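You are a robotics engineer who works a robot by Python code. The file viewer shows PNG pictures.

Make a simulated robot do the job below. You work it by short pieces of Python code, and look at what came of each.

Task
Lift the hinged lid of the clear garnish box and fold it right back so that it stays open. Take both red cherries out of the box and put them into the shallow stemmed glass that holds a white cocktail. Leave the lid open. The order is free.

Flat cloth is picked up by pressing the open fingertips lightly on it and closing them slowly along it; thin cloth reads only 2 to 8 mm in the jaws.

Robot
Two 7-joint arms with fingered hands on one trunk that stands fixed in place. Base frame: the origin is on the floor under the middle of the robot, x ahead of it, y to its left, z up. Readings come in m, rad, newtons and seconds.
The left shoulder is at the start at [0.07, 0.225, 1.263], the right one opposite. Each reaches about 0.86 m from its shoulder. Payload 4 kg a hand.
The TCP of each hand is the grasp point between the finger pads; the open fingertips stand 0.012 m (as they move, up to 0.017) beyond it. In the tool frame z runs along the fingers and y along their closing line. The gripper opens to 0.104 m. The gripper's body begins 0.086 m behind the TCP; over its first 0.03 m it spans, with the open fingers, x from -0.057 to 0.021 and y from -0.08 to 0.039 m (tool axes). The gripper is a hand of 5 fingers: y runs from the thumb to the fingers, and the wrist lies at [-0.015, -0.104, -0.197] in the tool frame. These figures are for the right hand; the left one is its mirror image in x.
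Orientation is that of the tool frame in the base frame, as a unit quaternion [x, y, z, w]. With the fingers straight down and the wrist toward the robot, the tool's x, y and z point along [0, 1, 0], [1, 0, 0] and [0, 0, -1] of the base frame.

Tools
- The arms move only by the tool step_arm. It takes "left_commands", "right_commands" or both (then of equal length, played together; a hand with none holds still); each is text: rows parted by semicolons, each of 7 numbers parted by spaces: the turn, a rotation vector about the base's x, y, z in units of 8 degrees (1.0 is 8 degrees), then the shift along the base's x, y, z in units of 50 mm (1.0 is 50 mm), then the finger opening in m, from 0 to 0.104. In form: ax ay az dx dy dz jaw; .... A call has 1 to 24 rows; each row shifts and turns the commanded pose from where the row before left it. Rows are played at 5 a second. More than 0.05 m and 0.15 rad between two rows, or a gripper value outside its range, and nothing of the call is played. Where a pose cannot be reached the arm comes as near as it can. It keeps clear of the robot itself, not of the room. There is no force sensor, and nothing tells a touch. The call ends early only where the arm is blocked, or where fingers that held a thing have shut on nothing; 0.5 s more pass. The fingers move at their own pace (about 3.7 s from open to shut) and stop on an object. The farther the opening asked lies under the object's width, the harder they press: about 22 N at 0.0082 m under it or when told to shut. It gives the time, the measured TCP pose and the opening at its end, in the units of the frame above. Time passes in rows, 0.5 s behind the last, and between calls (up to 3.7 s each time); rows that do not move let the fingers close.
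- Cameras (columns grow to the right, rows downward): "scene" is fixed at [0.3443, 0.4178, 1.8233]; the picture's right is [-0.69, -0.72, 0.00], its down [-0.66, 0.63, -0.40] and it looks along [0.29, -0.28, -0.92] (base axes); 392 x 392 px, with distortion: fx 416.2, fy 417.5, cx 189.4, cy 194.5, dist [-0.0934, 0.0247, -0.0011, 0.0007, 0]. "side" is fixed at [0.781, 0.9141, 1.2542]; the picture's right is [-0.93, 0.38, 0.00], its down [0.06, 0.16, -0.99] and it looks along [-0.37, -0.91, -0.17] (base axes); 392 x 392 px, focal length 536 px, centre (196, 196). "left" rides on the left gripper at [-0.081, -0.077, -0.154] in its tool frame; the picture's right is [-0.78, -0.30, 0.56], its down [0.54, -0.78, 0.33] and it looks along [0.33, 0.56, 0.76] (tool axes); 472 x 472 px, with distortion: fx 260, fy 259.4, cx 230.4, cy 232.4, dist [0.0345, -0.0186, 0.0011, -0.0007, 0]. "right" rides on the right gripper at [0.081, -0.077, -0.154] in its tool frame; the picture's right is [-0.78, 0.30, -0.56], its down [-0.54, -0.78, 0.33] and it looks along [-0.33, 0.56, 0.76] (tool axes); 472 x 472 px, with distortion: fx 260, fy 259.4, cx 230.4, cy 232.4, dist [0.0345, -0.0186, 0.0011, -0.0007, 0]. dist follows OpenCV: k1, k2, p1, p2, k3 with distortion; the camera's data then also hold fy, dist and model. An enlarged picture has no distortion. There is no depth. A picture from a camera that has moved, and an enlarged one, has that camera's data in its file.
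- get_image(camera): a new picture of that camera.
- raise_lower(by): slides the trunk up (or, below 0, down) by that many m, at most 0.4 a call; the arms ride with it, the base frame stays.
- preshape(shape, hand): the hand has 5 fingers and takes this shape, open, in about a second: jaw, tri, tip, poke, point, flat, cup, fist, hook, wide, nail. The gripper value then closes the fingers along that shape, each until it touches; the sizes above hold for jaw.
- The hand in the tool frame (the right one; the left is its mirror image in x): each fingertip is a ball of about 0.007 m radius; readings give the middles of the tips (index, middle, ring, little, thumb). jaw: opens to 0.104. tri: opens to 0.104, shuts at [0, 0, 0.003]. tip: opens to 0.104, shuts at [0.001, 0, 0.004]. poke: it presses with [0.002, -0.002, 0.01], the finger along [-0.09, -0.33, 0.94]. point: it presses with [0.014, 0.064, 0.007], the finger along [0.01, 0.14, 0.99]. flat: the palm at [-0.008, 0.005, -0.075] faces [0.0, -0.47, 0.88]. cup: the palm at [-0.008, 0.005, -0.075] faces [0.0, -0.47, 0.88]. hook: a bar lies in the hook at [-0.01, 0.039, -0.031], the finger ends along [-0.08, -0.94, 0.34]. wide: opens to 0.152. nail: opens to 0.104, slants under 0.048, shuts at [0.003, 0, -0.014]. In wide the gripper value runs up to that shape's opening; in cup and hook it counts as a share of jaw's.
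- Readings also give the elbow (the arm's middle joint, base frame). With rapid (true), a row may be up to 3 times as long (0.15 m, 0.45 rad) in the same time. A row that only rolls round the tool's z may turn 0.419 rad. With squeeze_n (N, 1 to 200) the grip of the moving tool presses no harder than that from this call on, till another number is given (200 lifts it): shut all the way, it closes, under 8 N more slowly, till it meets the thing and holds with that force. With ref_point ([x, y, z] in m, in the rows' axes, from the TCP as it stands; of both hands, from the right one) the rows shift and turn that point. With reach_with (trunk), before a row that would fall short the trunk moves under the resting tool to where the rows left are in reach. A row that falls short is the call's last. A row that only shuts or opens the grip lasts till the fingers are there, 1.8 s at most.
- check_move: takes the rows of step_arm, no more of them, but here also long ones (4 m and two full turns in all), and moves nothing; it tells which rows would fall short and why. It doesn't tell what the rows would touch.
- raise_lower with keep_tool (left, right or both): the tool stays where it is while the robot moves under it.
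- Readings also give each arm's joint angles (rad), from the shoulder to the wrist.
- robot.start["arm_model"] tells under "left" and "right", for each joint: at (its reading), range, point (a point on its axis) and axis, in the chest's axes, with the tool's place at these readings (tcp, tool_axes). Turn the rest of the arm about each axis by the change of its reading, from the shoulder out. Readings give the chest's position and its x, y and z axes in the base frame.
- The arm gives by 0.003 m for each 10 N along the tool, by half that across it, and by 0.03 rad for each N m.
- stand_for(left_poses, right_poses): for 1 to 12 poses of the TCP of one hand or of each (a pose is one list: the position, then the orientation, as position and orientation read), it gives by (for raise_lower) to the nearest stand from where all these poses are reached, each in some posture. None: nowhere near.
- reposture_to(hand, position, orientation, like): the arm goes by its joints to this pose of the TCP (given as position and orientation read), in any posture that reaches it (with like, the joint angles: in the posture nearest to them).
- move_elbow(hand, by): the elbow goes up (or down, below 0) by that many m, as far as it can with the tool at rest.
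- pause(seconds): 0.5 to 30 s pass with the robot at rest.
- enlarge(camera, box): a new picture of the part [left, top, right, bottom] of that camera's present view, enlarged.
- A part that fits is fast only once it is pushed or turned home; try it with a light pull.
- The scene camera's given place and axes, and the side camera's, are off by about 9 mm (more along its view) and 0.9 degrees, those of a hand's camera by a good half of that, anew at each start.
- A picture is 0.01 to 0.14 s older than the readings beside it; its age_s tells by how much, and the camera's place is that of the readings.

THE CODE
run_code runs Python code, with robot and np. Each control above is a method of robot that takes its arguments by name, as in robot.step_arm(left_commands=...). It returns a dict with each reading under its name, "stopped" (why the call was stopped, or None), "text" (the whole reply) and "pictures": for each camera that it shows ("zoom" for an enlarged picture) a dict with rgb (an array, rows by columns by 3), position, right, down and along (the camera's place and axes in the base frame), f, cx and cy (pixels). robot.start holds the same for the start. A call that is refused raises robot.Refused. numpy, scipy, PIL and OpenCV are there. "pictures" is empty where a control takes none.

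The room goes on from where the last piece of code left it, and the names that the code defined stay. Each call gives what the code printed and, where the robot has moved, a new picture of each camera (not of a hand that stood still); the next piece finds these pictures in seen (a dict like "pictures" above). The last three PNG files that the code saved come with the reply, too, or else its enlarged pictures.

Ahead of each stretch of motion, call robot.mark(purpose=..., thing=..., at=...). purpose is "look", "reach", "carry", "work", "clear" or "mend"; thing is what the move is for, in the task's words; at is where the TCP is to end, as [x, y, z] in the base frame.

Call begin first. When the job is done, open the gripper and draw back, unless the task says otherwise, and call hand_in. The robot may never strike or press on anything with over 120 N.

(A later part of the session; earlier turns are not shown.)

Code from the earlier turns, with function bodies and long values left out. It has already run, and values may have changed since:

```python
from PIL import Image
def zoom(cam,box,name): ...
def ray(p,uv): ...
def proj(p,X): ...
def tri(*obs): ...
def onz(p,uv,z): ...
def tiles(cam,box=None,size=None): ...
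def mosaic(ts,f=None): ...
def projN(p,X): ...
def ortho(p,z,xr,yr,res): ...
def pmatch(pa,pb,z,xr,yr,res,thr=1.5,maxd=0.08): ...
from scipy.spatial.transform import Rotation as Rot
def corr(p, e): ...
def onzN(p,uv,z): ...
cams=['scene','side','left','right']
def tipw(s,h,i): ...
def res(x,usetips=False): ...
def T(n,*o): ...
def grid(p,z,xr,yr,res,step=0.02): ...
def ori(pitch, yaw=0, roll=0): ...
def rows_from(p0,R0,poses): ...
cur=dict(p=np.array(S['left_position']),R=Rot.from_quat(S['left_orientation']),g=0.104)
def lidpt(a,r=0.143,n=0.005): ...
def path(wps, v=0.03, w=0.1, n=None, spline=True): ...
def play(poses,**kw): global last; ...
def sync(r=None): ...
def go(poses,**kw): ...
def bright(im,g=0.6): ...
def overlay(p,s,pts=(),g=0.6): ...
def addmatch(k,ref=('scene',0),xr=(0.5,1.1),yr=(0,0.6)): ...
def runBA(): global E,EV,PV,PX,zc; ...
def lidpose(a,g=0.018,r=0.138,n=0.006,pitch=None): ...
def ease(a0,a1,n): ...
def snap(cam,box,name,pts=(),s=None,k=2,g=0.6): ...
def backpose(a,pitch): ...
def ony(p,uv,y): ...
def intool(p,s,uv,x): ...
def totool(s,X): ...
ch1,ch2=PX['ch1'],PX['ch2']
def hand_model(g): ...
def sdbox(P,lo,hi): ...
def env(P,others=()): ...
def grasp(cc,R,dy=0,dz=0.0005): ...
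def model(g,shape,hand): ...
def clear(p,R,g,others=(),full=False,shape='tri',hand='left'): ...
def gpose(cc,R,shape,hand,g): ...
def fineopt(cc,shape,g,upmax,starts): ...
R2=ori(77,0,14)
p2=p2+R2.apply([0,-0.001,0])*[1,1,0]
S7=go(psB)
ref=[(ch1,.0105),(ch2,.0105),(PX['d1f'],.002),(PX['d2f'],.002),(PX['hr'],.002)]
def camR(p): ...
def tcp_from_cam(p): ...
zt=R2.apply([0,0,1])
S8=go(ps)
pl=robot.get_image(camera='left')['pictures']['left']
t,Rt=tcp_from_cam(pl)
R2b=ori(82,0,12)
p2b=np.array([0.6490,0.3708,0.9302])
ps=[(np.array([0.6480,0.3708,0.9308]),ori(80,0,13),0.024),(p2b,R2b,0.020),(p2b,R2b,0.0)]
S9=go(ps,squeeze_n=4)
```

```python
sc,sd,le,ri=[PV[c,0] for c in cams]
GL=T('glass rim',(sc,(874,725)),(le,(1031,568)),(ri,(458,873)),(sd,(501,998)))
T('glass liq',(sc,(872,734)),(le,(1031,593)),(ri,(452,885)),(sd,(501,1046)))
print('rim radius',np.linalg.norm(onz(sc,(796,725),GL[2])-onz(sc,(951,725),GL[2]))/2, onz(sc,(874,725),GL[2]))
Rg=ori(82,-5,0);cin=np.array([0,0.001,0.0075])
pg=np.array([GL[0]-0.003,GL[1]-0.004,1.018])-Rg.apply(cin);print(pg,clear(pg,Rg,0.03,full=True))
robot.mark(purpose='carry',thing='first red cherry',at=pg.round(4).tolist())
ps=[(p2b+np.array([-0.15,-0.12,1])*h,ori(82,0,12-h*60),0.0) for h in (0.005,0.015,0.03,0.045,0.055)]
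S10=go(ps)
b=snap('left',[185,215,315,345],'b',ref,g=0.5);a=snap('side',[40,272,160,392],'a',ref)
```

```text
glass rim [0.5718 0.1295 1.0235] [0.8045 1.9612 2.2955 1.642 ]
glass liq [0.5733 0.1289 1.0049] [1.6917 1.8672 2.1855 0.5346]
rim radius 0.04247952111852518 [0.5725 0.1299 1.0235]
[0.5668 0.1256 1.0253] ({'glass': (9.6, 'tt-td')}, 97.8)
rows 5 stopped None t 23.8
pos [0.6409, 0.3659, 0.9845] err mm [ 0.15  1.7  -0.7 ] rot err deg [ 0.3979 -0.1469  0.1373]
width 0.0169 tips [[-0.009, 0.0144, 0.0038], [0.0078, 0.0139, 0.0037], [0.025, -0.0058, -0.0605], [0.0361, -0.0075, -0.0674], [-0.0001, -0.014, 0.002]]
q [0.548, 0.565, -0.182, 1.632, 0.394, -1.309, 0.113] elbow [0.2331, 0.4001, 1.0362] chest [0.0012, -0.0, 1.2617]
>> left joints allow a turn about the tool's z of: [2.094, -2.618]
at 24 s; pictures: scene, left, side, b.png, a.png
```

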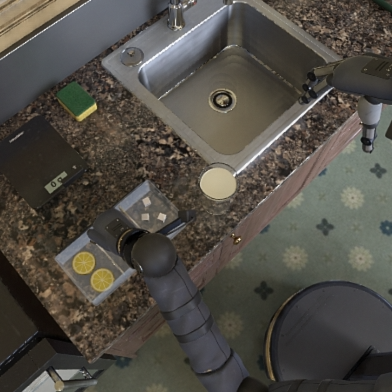

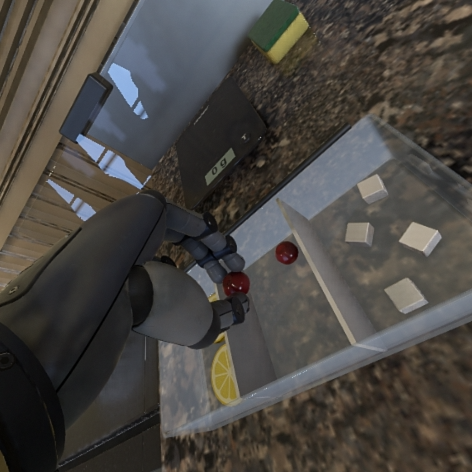

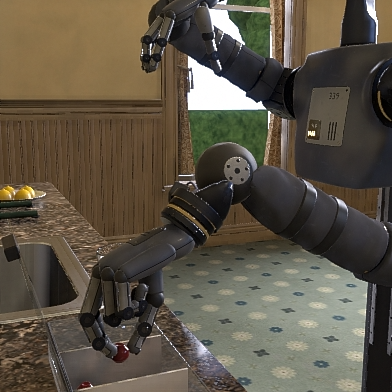

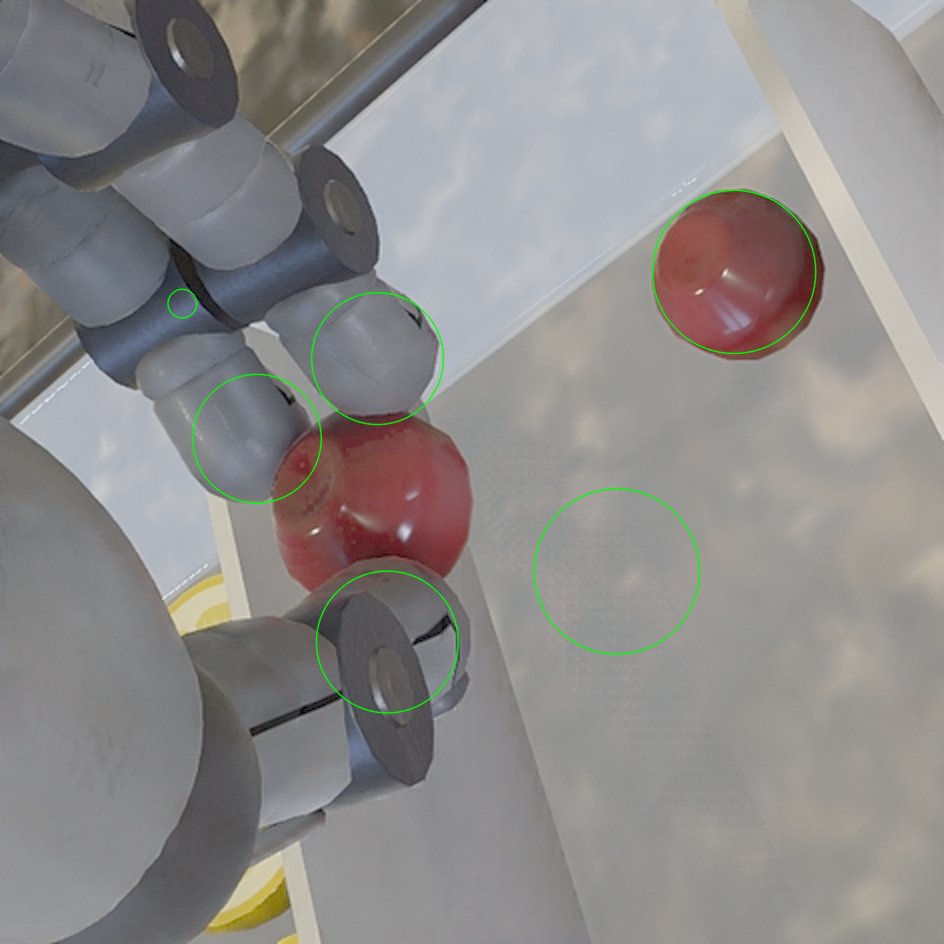

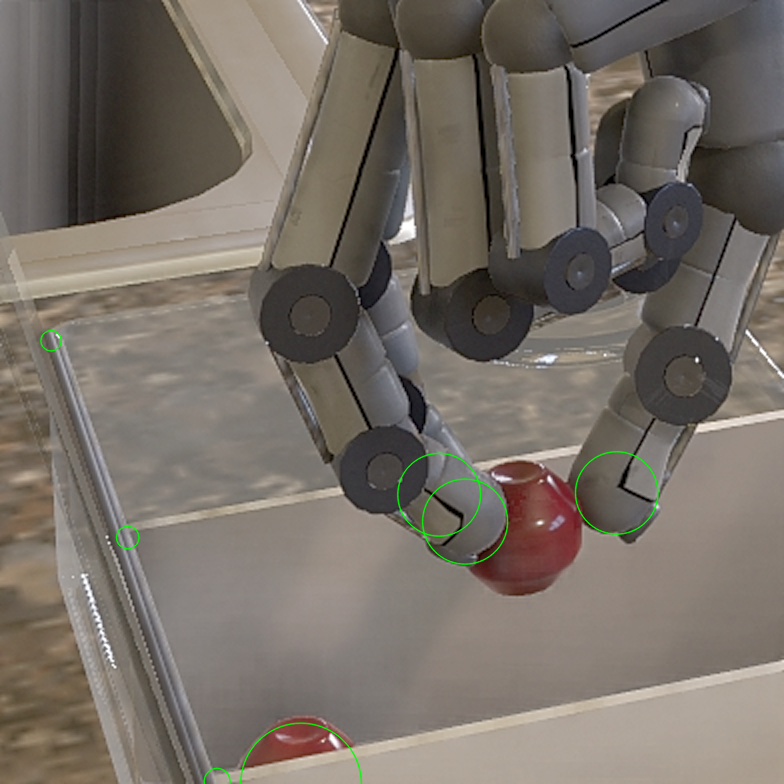

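```python
_env=env
def env(P,others=()):
    d=_env(P,others);rr=np.hypot(*(P-GL)[:,:2].T)-0.043;zz=P[:,2]-GL[2]
    d['glass']=np.where(zz>0,np.hypot(rr,zz),np.abs(rr))-0.0015;return d
Rg=ori(85,-5,0)
pg=np.array([GL[0]+0.001,GL[1]-0.005,1.0185])-Rg.apply(cin);print(pg,clear(pg,Rg,0.03,full=True))
ps=path([([0.618,0.315,1.052],ori(83,-1,5),0),([0.58,0.17,1.07],ori(85,-4,0),0),(pg+[0,0.001,0.028],Rg,0)],v=0.028)
ps=ps[:-1]+[(pg+[0,0,h],Rg,0) for h in (0.022,0.011,0.004,0)]
print([clear(p,R,0.018)[:2] for p,R,g in ps])
S11=go(ps)
b=snap('left',[145,185,345,385],'b',g=0.7);a=snap('side',[80,200,175,295],'a')
```

```text
[0.5712 0.1246 1.0259] ({'glass': (4.4, 'md')}, 99.6)
[(30.8, 'lid'), (41.0, 'lid'), (53.2, 'lid'), (63.2, 'lid'), (70.9, 'lid'), (78.3, 'lid'), (79.8, 'glass'), (58.1, 'glass'), (41.3, 'glass'), (33.2, 'glass'), (32.4, 'glass'), (30.4, 'glass'), (22.6, 'glass'), (16.1, 'glass'), (10.5, 'glass'), (7.3, 'glass')]
rows 16 stopped None t 27.4
pos [0.5715, 0.126, 1.0256] err mm [ 0.3134  1.3991 -0.2843] rot err deg [-0.0987  0.3     0.1282]
width 0.0164 tips [[-0.009, 0.0144, 0.0038], [0.0078, 0.0139, 0.0037], [0.0251, -0.0047, -0.0618], [0.0369, -0.0069, -0.068], [-0.0001, -0.014, 0.002]]
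q [0.623, 0.264, -0.461, 1.95, 0.239, -1.705, 0.469] elbow [0.2727, 0.3008, 1.0107] chest [0.0012, -0.0, 1.2617]
>> left joints allow a turn about the tool's z of: [3.665, -1.047]
at 27 s; pictures: scene, left, side, b.png, a.png
```

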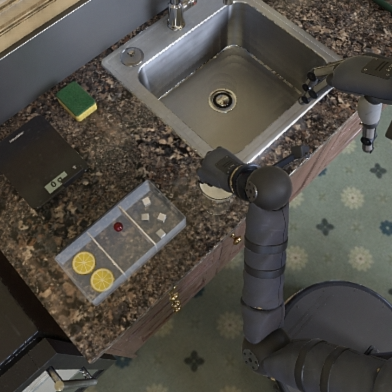

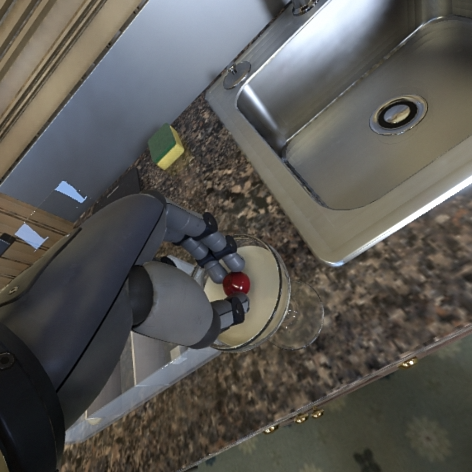

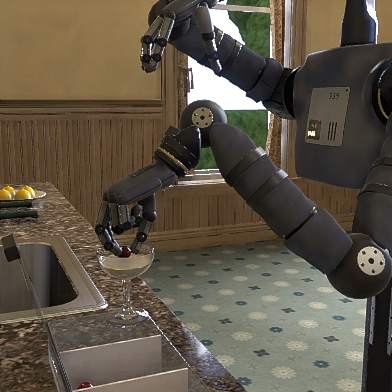

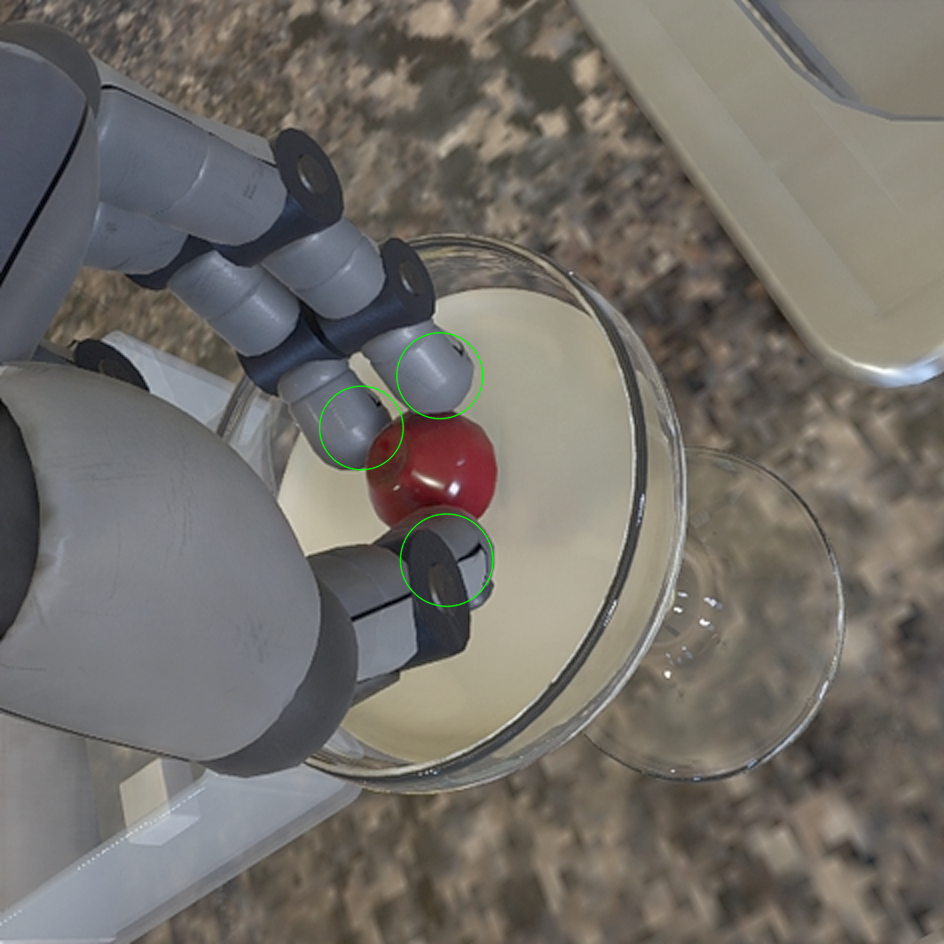

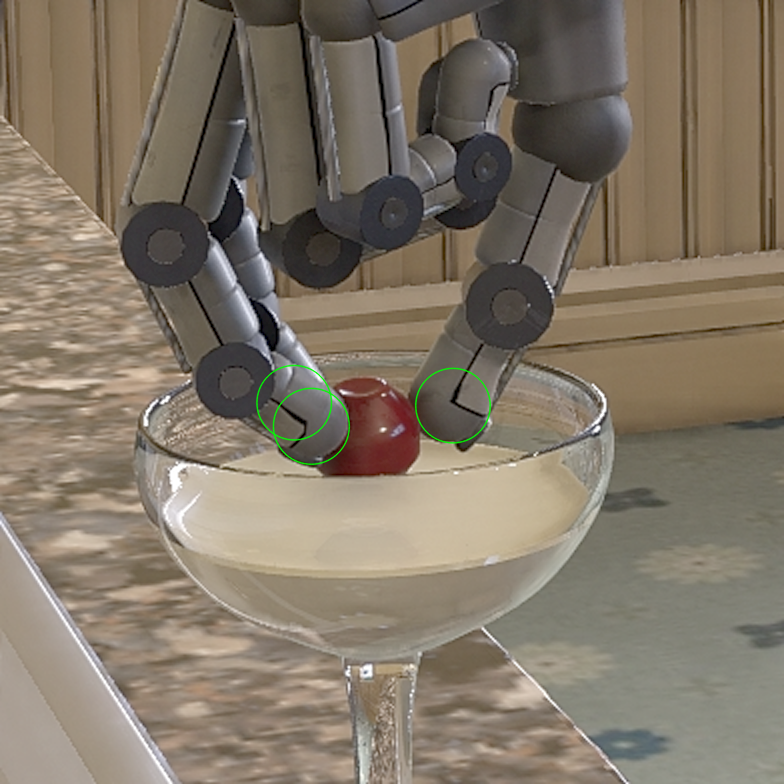

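```python
up1=pg+[0.002,0.012,0.05]
robot.mark(purpose='clear',thing='first red cherry',at=up1.round(4).tolist())
ps=[(pg,Rg,0.026),(pg+[0,0,0.008],Rg,0.027),(pg+[0,0.002,0.024],Rg,0.032),(pg+[0.001,0.006,0.04],Rg,0.037),(up1,Rg,0.042)]
S12=go(ps)
b=snap('left',[165,185,365,385],'b',g=0.7);a=snap('side',[80,220,175,315],'a');c=snap('scene',[78,187,178,287],'c',ref)
```

```text
rows 5 stopped None t 29.6
pos [0.5735, 0.1374, 1.0755] err mm [ 0.3134  0.7991 -0.3843] rot err deg [ 0.2808 -0.2837  0.1469]
width 0.0415 tips [[-0.0094, 0.0283, 0.0034], [0.0083, 0.0279, 0.0041], [0.0255, -0.0072, -0.0549], [0.036, -0.0078, -0.0623], [0.0003, -0.0295, 0.0027]]
q [0.728, 0.262, -0.415, 1.969, 0.295, -1.822, 0.443] elbow [0.2969, 0.2992, 1.0348] chest [0.0012, -0.0, 1.2617]
>> left joints allow a turn about the tool's z of: [3.665, -0.349]
at 30 s; pictures: scene, left, side, b.png, a.png, c.png
```

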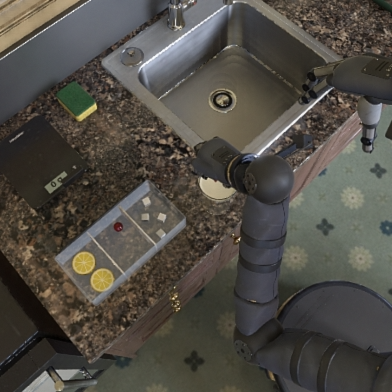

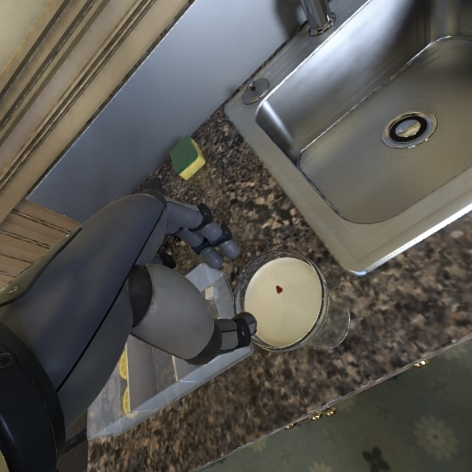

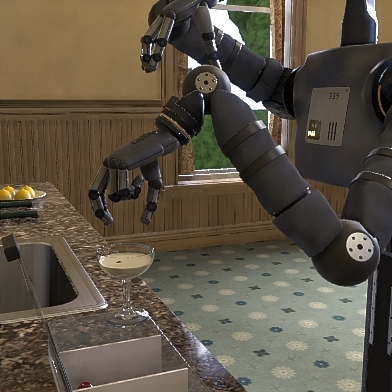

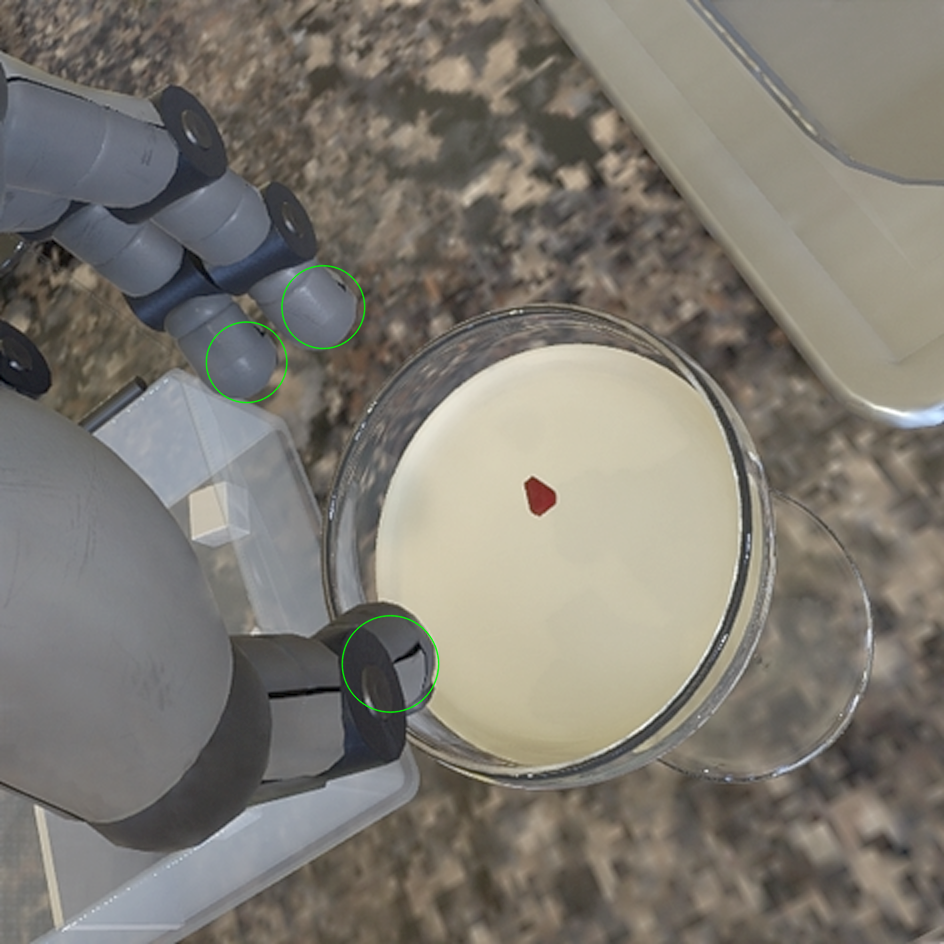

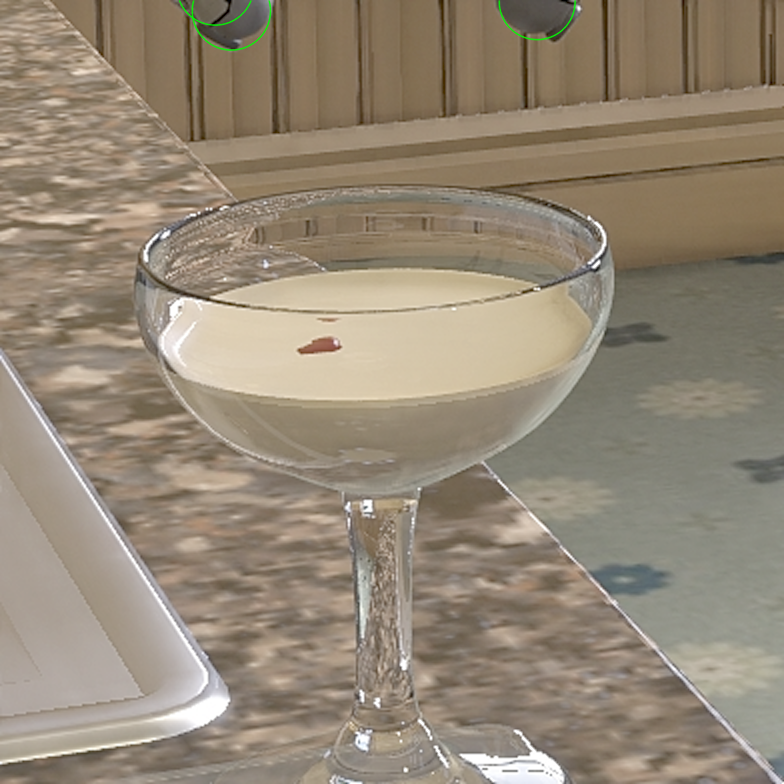

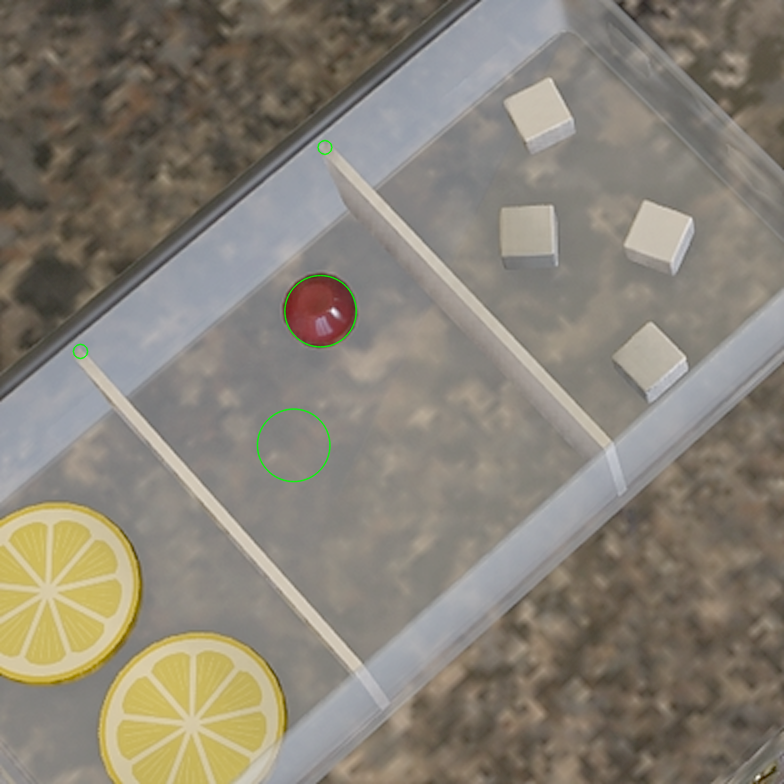

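```python
def show_model(p,s,name,shape='tri',g=None,only=None):
    n,P,r=model(g or s['left_gripper_width'],shape,'left');W=np.array(s['left_position'])+Rot.from_quat(s['left_orientation']).apply(P)
    Image.fromarray(overlay(p,s,[(w,rr) for a,w,rr in zip(n,W,r) if only is None or a in only])).save(name+'.png')
a=snap('scene',[185,105,325,245],'a');show_model(a,S12,'a',only=('cam','camarm','wrist','palm'))
sd12=snap('side',[80,140,175,235],'b');show_model(sd12,S12,'b',only=('tt-td','td-tp','tp-tm','md','mp','rp','rd','lp','ld'))
for pitch,yaw,roll in [(95,62,-22),(100,70,-20),(104,80,-17),(105,90,-17)]:
    R=ori(pitch,yaw,roll);p=ch1-R.apply([0,0,0.0075])
    print((pitch,yaw,roll),clear(p,R,0.021,full=True,shape='tip'))
    ps=path([([0.615,0.27,1.085],ori(88,yaw*0.4,roll*0.6),0.06),(p+[-0.02,0.004,0.07],R,0.028),(p,R,0.028)],v=0.03,w=0.11)
    print(len(ps),robot.check_move(left_commands=rows_from(cur['p'],cur['R'],ps))['text'].split('\n')[0])
```

```text
(95, 62, -22) ({'far': (2.3, 'ip'), 'd1': (2.4, 'td'), 'd2': (3.0, 'rp-rm'), 'lid': (4.0, 'ip')}, 5.6)
16 every row is in reach
(100, 70, -20) ({'far': (3.6, 'ip'), 'd1': (2.5, 'td'), 'd2': (2.5, 'rp-rm'), 'lid': (6.2, 'ip')}, 4.2)
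17 every row is in reach
(104, 80, -17) ({'far': (7.2, 'ip'), 'd1': (2.2, 'td'), 'd2': (4.6, 'rp-rm'), 'lid': (10.5, 'ip')}, 2.9)
18 every row is in reach
(105, 90, -17) ({'far': (12.5, 'idp'), 'd1': (0.9, 'td-tp'), 'd2': (6.5, 'ip-im'), 'lid': (13.0, 'cam')}, 2.6)
20 every row is in reach
at 30 s; pictures: scene, side, a.png, b.png
```

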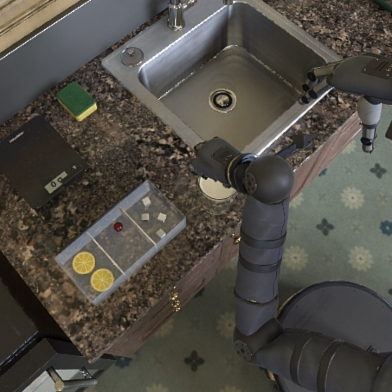

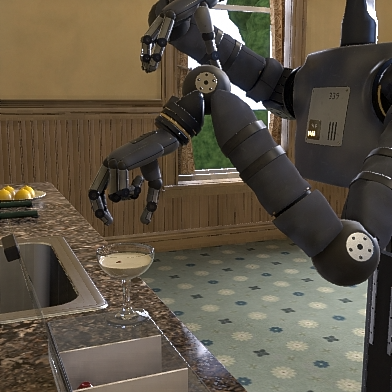

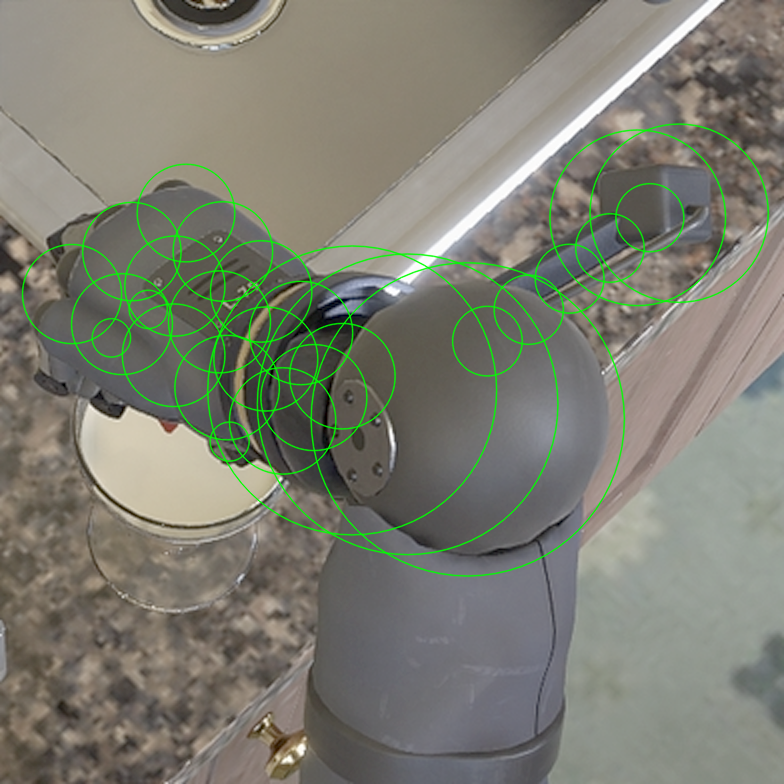

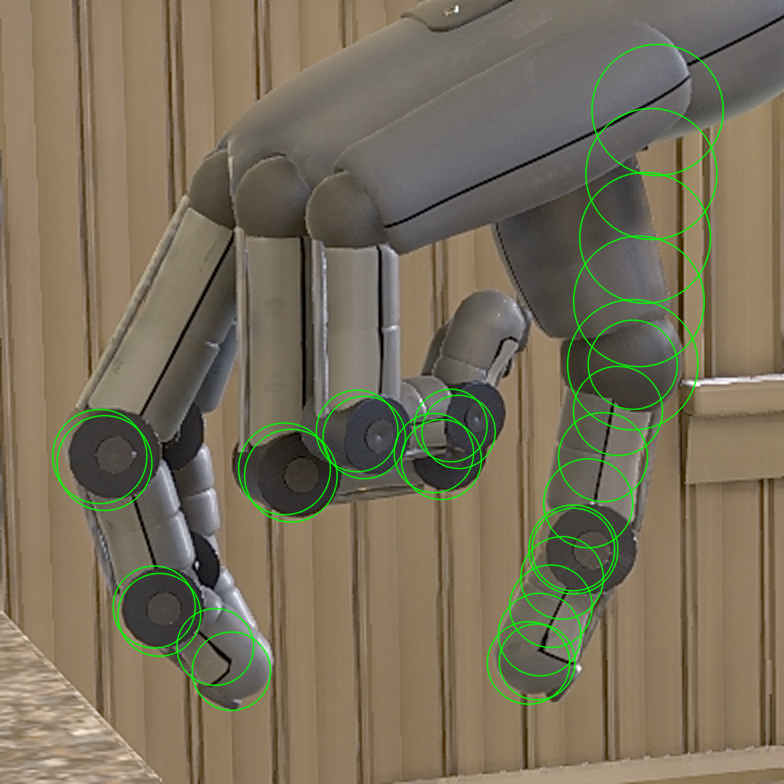

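```python
R1=ori(105,78,-18);p1=ch1-R1.apply([0,0,0.0075]);hov1=p1+[-0.008,0.004,0.05]
cur['g']=0.102
ps=path([([0.612,0.265,1.09],ori(90,30,-10),0.07),(hov1+[-0.012,0,0.045],ori(103,72,-18),0.036),(hov1,R1,0.026)],v=0.03,w=0.11)
gs=np.maximum(0.026,0.102-0.0054*np.arange(1,len(ps)+1));ps=[(p,R,float(g)) for (p,R,_),g in zip(ps,gs)]
cl=[clear(p,R,g,shape='tip')[:3] for p,R,g in ps];print(len(ps),cl)
t=robot.check_move(left_commands=rows_from(cur['p'],cur['R'],ps))['text'];print(t.split('\n')[0])
if 'every row is in reach' in t and min(c_[0] for c_ in cl)>10:
    robot.mark(purpose='reach',thing='second red cherry',at=p1.round(4).tolist())
    r=robot.preshape(shape='tip',hand='left');print(r['left_fingertips'],r['left_position'])
    S13=go(ps)
    ref=[(ch1,.0105),(PX['d1f'],.002),(PX['d2f'],.002),(PX['hr'],.002)]
    b=snap('left',[145,185,345,385],'b',ref);a=snap('side',[35,272,155,392],'a',ref,g=0.5);c=snap('scene',[78,187,178,287],'c',ref)
```

```text
16 [(39.2, 'glass', 'tt-td'), (44.1, 'glass', 'tt-td'), (50.7, 'glass', 'tt-td'), (58.5, 'glass', 'tt-td'), (67.9, 'glass', 'tt-td'), (78.5, 'glass', 'tt-td'), (77.5, 'lid', 'it-idp'), (73.9, 'lid', 'idp'), (69.3, 'lid', 'idp'), (64.0, 'lid', 'idp'), (58.0, 'lid', 'idp'), (51.4, 'lid', 'idp'), (44.2, 'lid', 'idp'), (35.1, 'lid', 'idp'), (23.9, 'far', 'it-idp'), (17.7, 'd1', 'tt-td')]
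every row is in reach
[[-0.0016, 0.0566, 0.0025], [0.0098, -0.0039, -0.0439], [0.0255, -0.0072, -0.0549], [0.036, -0.0078, -0.0623], [-0.0011, -0.0592, 0.0015]] [0.5735, 0.1374, 1.0751]
rows 16 stopped None t 34.3
pos [0.6673, 0.3467, 0.9816] err mm [-0.7274 -0.1453  0.7138] rot err deg [ 0.0148  0.4101 -0.2167]
width 0.0275 tips [[-0.0003, 0.02, 0.0039], [0.0092, -0.0038, -0.0474], [0.0255, -0.0072, -0.0549], [0.036, -0.0078, -0.0623], [-0.0001, -0.0226, 0.0029]]
q [0.75, 0.223, -0.003, 1.361, -0.101, -1.716, 1.265] elbow [0.3028, 0.297, 1.0398] chest [0.0006, 0.0005, 1.2622]
>> left joints allow a turn about the tool's z of: [2.793, -1.222]
at 34 s; pictures: scene, left, side, b.png, a.png, c.png
```

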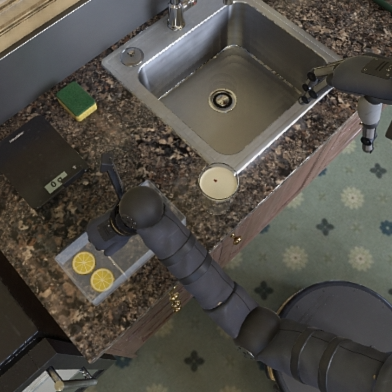

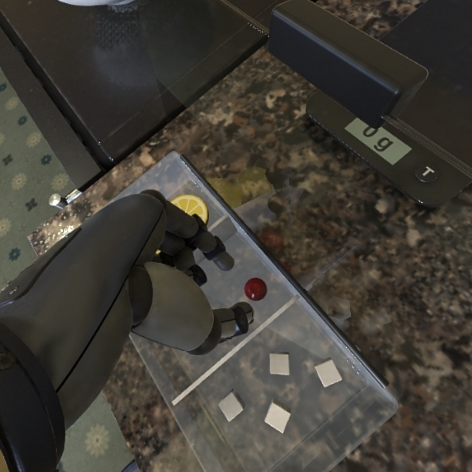

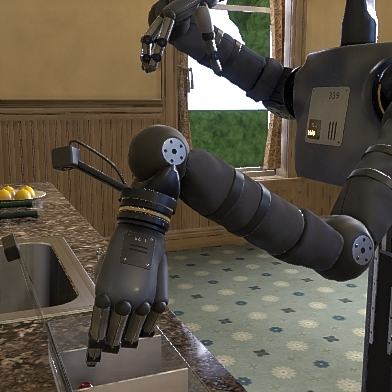

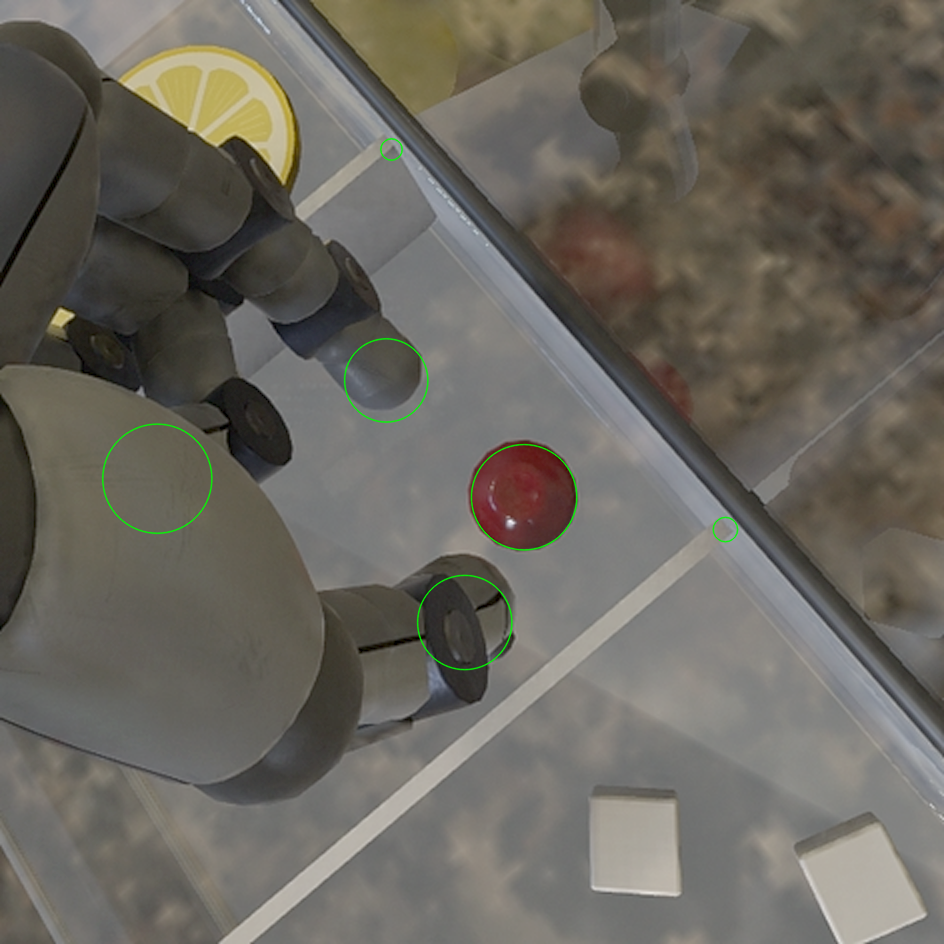

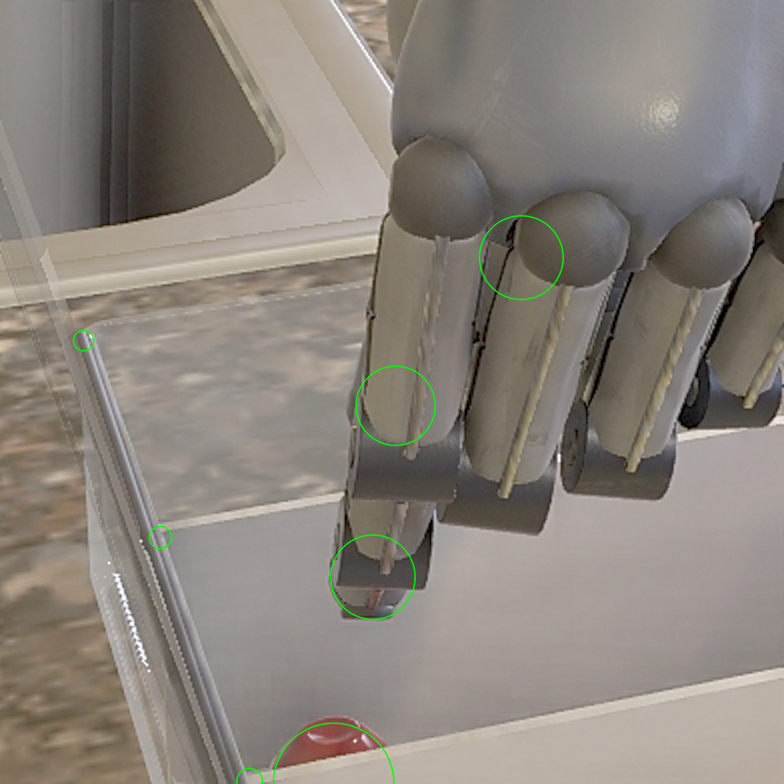

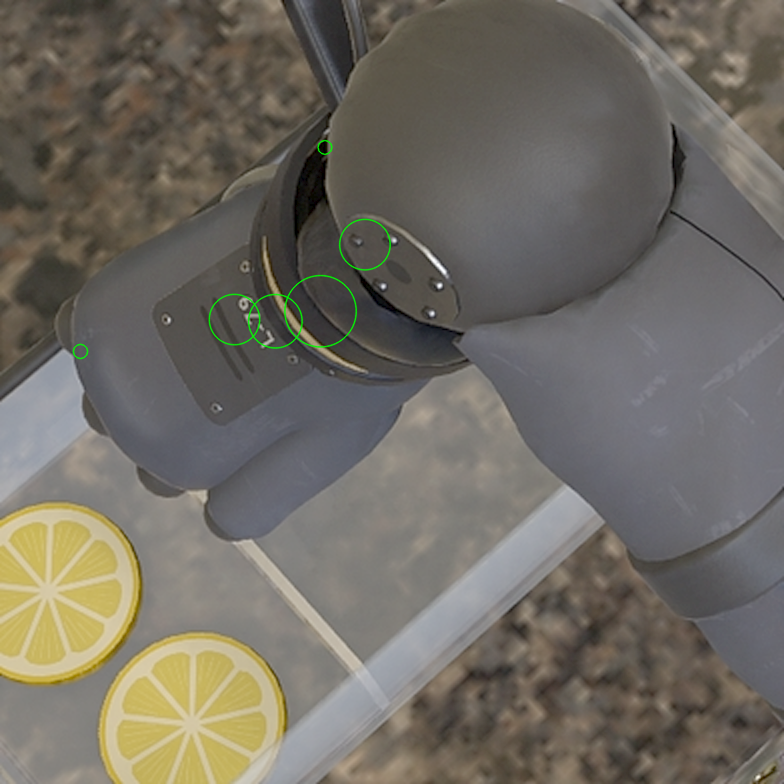

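```python
pl=robot.get_image(camera='left')['pictures']['left'];t,Rt=tcp_from_cam(pl);print(t,(t-cur['p'])*1000,np.degrees((Rt*cur['R'].inv()).as_rotvec()))
print('cherry',onz(b,(524,496),0.924),'div inner edge',onz(b,(600,612),0.9625),onz(b,(400,785),0.9625))
St=dict(S13,left_position=t,left_orientation=Rt.as_quat())
print('index',tri((b,(383,372)),(a,(370,575))),totool(St,tri((b,(383,372)),(a,(370,575)))[0]))
print('thumb',intool(b,St,(465,606),0),'thumb DIP outer',intool(b,St,(478,702),-0.009),intool(b,St,(418,720),0.008),intool(b,St,(458,638),-0.009))
def tipgrasp(R,off=0.004):
    y=R.apply([0,1,0]);u=np.array([0,0,1.])-y*y[2];u/=np.linalg.norm(u)
    return ch1+u*off-R.apply([0,-0.0004,0.0035])
for o in [(105,78,-18),(105,78,-15),(104,75,-16),(103,72,-17),(106,76,-14)]:
    R=ori(*o);p=tipgrasp(R,0.0045);q=p+R.apply([0,0.0015,0])*[1,1,0]+[0,0,0.0007]
    print(o,p,clear(p,R,0.0205,full=True,shape='tip'),'\n    ins',clear(q,R,0.026,[ch1],full=True,shape='tip'),q+R.apply([0,0.0198,0.004]))
```

```text
[0.6677 0.3473 0.9834] [-0.36    0.4665  2.4724] [ 0.0214  0.4162 -0.1507]
cherry [0.678  0.3405 0.924 ] div inner edge [0.6772 0.314  0.9625] [0.6346 0.3135 0.9625]
index (array([0.6747, 0.3651, 0.9741]), array([0., 0.])) [-0.158  20.7059  4.5449]
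thumb [  0.     -20.58     5.2311] thumb DIP outer [ -9.     -39.6691 -17.6648] [  8.     -34.6785  -4.1249] [ -9.     -31.3611 -17.2764]
(105, 78, -18) [0.6774 0.343  0.9315] ({'far': (4.7, 'ip'), 'd1': (3.6, 'td'), 'd2': (2.1, 'rp-rm'), 'lid': (8.3, 'ip')}, 3.3) 
    ins ({'far': (3.9, 'ip'), 'd1': (2.7, 'td'), 'd2': (1.5, 'rp-rm'), 'lid': (7.4, 'ip'), 'ch0': (0.9, 'tt-td')}, 3.3) [0.6843 0.3615 0.9236]
(105, 78, -15) [0.6776 0.343  0.9315] ({'far': (3.1, 'ip'), 'd1': (3.3, 'td'), 'd2': (3.9, 'rp-rm'), 'lid': (6.9, 'ip')}, 3.2) 
    ins ({'far': (2.3, 'ip'), 'd1': (2.5, 'td'), 'd2': (3.5, 'rp-rm'), 'lid': (6.1, 'ip'), 'ch0': (0.9, 'tt-td')}, 3.2) [0.684  0.3616 0.9235]
(104, 75, -16) [0.6776 0.3429 0.9315] ({'far': (1.8, 'ip'), 'd1': (3.3, 'td'), 'd2': (3.3, 'rp-rm'), 'lid': (5.4, 'ip')}, 3.5) 
    ins ({'far': (0.8, 'ip'), 'd1': (2.4, 'td'), 'd2': (2.6, 'rp-rm'), 'lid': (4.4, 'ip'), 'ch0': (0.9, 'tt-td')}, 3.6) [0.6851 0.3613 0.9239]
(103, 72, -17) [0.6776 0.3428 0.9316] ({'far': (0.6, 'ip'), 'd1': (3.4, 'td'), 'd2': (2.7, 'rp-rm'), 'lid': (4.0, 'ip')}, 3.9) 
    ins ({'far': (-0.5, 'ip'), 'd1': (2.5, 'td'), 'd2': (1.8, 'rp-rm'), 'lid': (2.9, 'ip'), 'ch0': (0.9, 'tt-td')}, 4.0) [0.6862 0.3609 0.9243]
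(106, 76, -14) [0.6777 0.3431 0.9315] ({'far': (0.7, 'ip'), 'd1': (4.1, 'td'), 'd2': (2.7, 'rp-rm'), 'lid': (5.5, 'ip')}, 2.8) 
    ins ({'far': (-0.2, 'ip'), 'd1': (3.2, 'td'), 'd2': (1.9, 'rp-rm'), 'lid': (4.6, 'ip'), 'ch0': (1.0, 'tt-td')}, 2.8) [0.6847 0.3614 0.9232]
at 34 s; pictures: none, as the robot has not moved
```

```python
R1=ori(105.5,80,-16);p1=tipgrasp(R1,0.0045);q1=p1+R1.apply([0,0.0015,0])*[1,1,0]+[0,0,0.0007]
print(clear(q1,R1,0.026,[ch1],full=True,shape='tip'))
cur['p']=cur['p']+np.array([-0.4,0.3,1.0])/1000
ps=path([(q1+[-0.003,0,0.022],R1,0.026),(q1+[-0.0005,0,0.007],R1,0.026)],v=0.012)
print([clear(p,R,g,[ch1],shape='tip')[:3] for p,R,g in ps])
S14=go(ps)
def look_fit():
    global a,b,St
    b=snap('left',[185,215,315,345],'b',ref,g=0.5);a=snap('side',[35,292,135,392],'a',ref,g=0.5)
    pl=robot.get_image(camera='left')['pictures']['left'];t,Rt=tcp_from_cam(pl);print(t,(t-cur['p'])*1000,np.degrees((Rt*cur['R'].inv()).as_rotvec()))
    St=dict(last,left_position=t,left_orientation=Rt.as_quat())
look_fit()
```

```text
({'far': (4.2, 'ip'), 'd1': (2.6, 'td'), 'd2': (3.0, 'rp-rm'), 'lid': (7.9, 'ip'), 'ch0': (0.9, 'tt-td')}, 3.1)
[(15.8, 'd1', 'tt-td'), (9.5, 'd1', 'tt-td'), (4.8, 'd1', 'tt-td'), (4.3, 'd1', 'tt-td'), (3.8, 'd1', 'td'), (2.7, 'd1', 'td')]
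rows 6 stopped None t 35.7
pos [0.6775, 0.3459, 0.9393] err mm [0.1969 1.4377 0.1154] rot err deg [-0.0743  0.3233 -0.0334]
width 0.0275 tips [[-0.0003, 0.02, 0.0039], [0.0092, -0.0038, -0.0474], [0.0255, -0.0072, -0.0549], [0.036, -0.0078, -0.0623], [-0.0001, -0.0226, 0.0029]]
q [0.749, 0.199, -0.012, 1.229, -0.134, -1.625, 1.316] elbow [0.3054, 0.2905, 1.0399] chest [0.0007, 0.0005, 1.2622]
>> left joints allow a turn about the tool's z of: [2.443, -0.873]
[0.6771 0.3454 0.9399] [-0.1779  0.9811  0.7512] [-0.0668  0.3409 -0.0921]
at 36 s; pictures: scene, left, side, b.png, a.png
```

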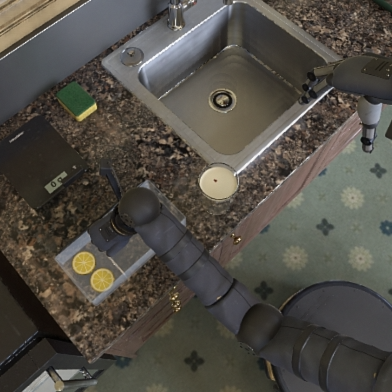

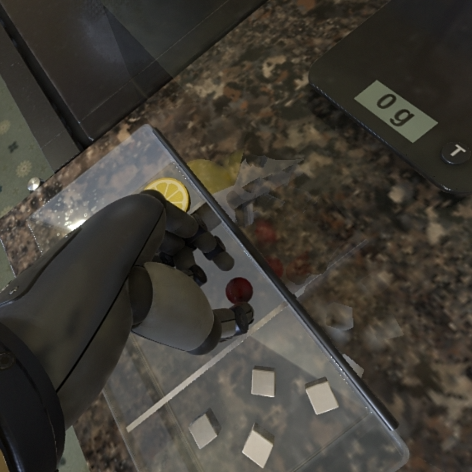

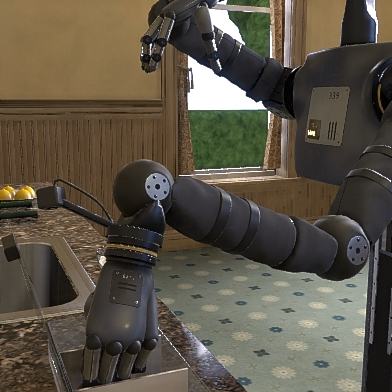

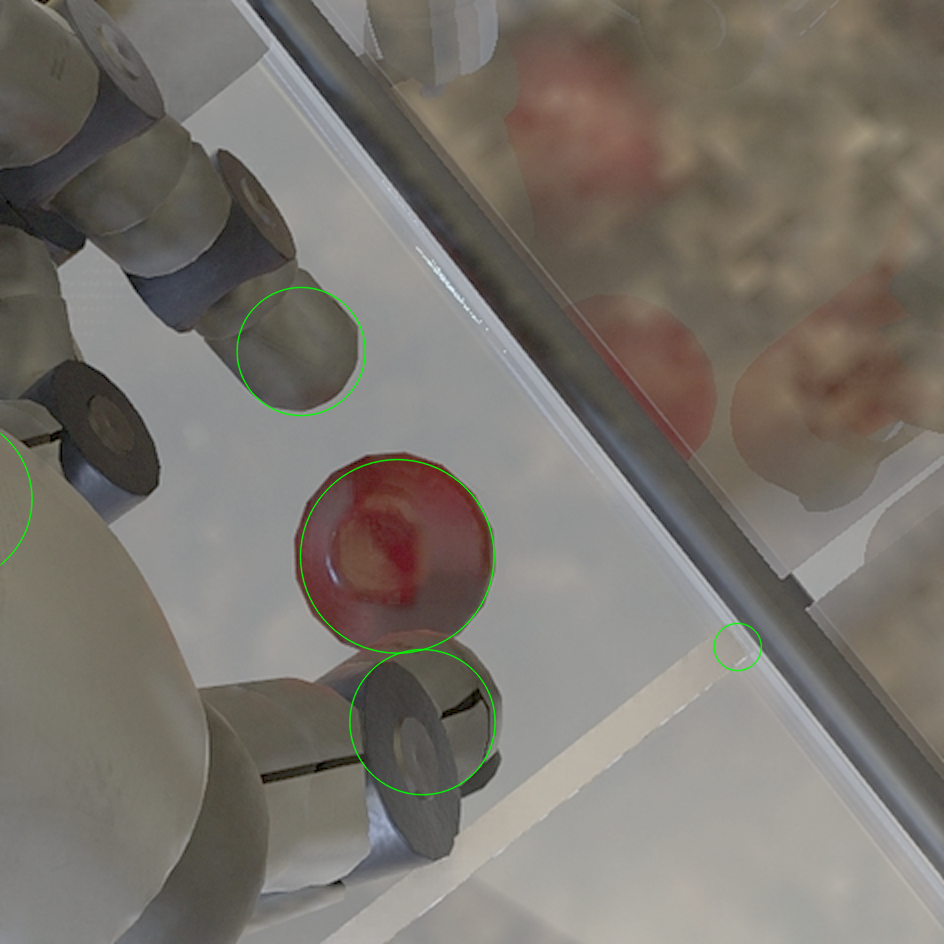

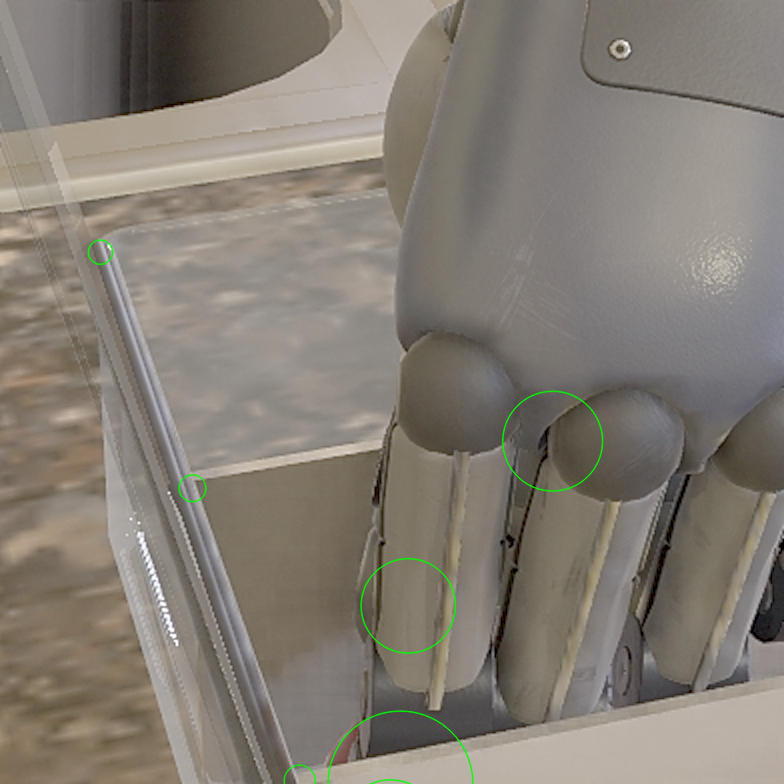

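```python
Rt=Rot.from_quat(St['left_orientation']);t=St['left_position']
print('cam',b['position'])
W=lambda q:t+Rt.apply(np.array(q)/1000)
for n,uv,x in [('DIP outer',(446,857),-0.009),('nail',(490,780),0),('tendon',(340,895),0),('thumb c',(424,706),0),('index c',(298,350),0)]:
    q=intool(b,St,uv,x);print(n,q,W(q))
print('div inner',onz(b,(550,755),0.9625),onz(b,(350,918),0.9625),'outer',onz(b,(550,820),0.9625))
cc=onz(b,(394,554),0.924);print('cherry',cc,totool(St,cc))
print('final',totool(dict(St,left_position=p1),cc))
```

```text
cam [0.7051 0.3098 1.1306]
DIP outer [ -9.     -39.529  -17.4345] [0.6725 0.3124 0.9688]
nail [  0.     -26.8839  13.7074] [0.6735 0.316  0.9342]
tendon [  0.     -39.065  -20.0789] [0.6636 0.3151 0.9687]
thumb c [  0.     -20.0191   5.361 ] [0.6734 0.325  0.9402]
index c [ 0.     21.1058  4.6486] [0.6832 0.3637 0.9302]
div inner [0.6835 0.3137 0.9625] [0.6616 0.3134 0.9625] outer [0.6802 0.3097 0.9625]
cherry [0.6777 0.3408 0.924 ] [ 2.9949 -0.0484 16.3278]
final [ 1.414  -0.0854  7.6841]
at 36 s; pictures: none, as the robot has not moved
```

```python
p0=cur['p'].copy();pf=p0+[0.0006,0,-0.008]
ps=[(p0+[0,0.0003,-0.001],R1,0.023),(p0+[0.0003,0.0003,-0.005],R1,0.023),(pf,R1,0.023),(pf,R1,0.0)]
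S15=go(ps,squeeze_n=4)
look_fit()
```

```text
rows 4 stopped None t 37.3
pos [0.6788, 0.3442, 0.9306] err mm [ 0.8969 -0.2623 -0.5846] rot err deg [ 0.0376  0.3114 -0.019 ]
width 0.0204 tips [[-0.0004, 0.0162, 0.0022], [0.0076, -0.0044, -0.0528], [0.0252, -0.007, -0.0611], [0.036, -0.0066, -0.0659], [0.0, -0.0153, 0.0021]]
q [0.742, 0.195, -0.012, 1.211, -0.136, -1.602, 1.323] elbow [0.3036, 0.2894, 1.0372] chest [0.0006, 0.0005, 1.2622]
>> left joints allow a turn about the tool's z of: [2.443, -0.873]
[0.6792 0.344  0.9307] [ 1.2502 -0.5076 -0.473 ] [-0.0219  0.2239 -0.0195]
at 37 s; pictures: scene, left, side, b.png, a.png
```

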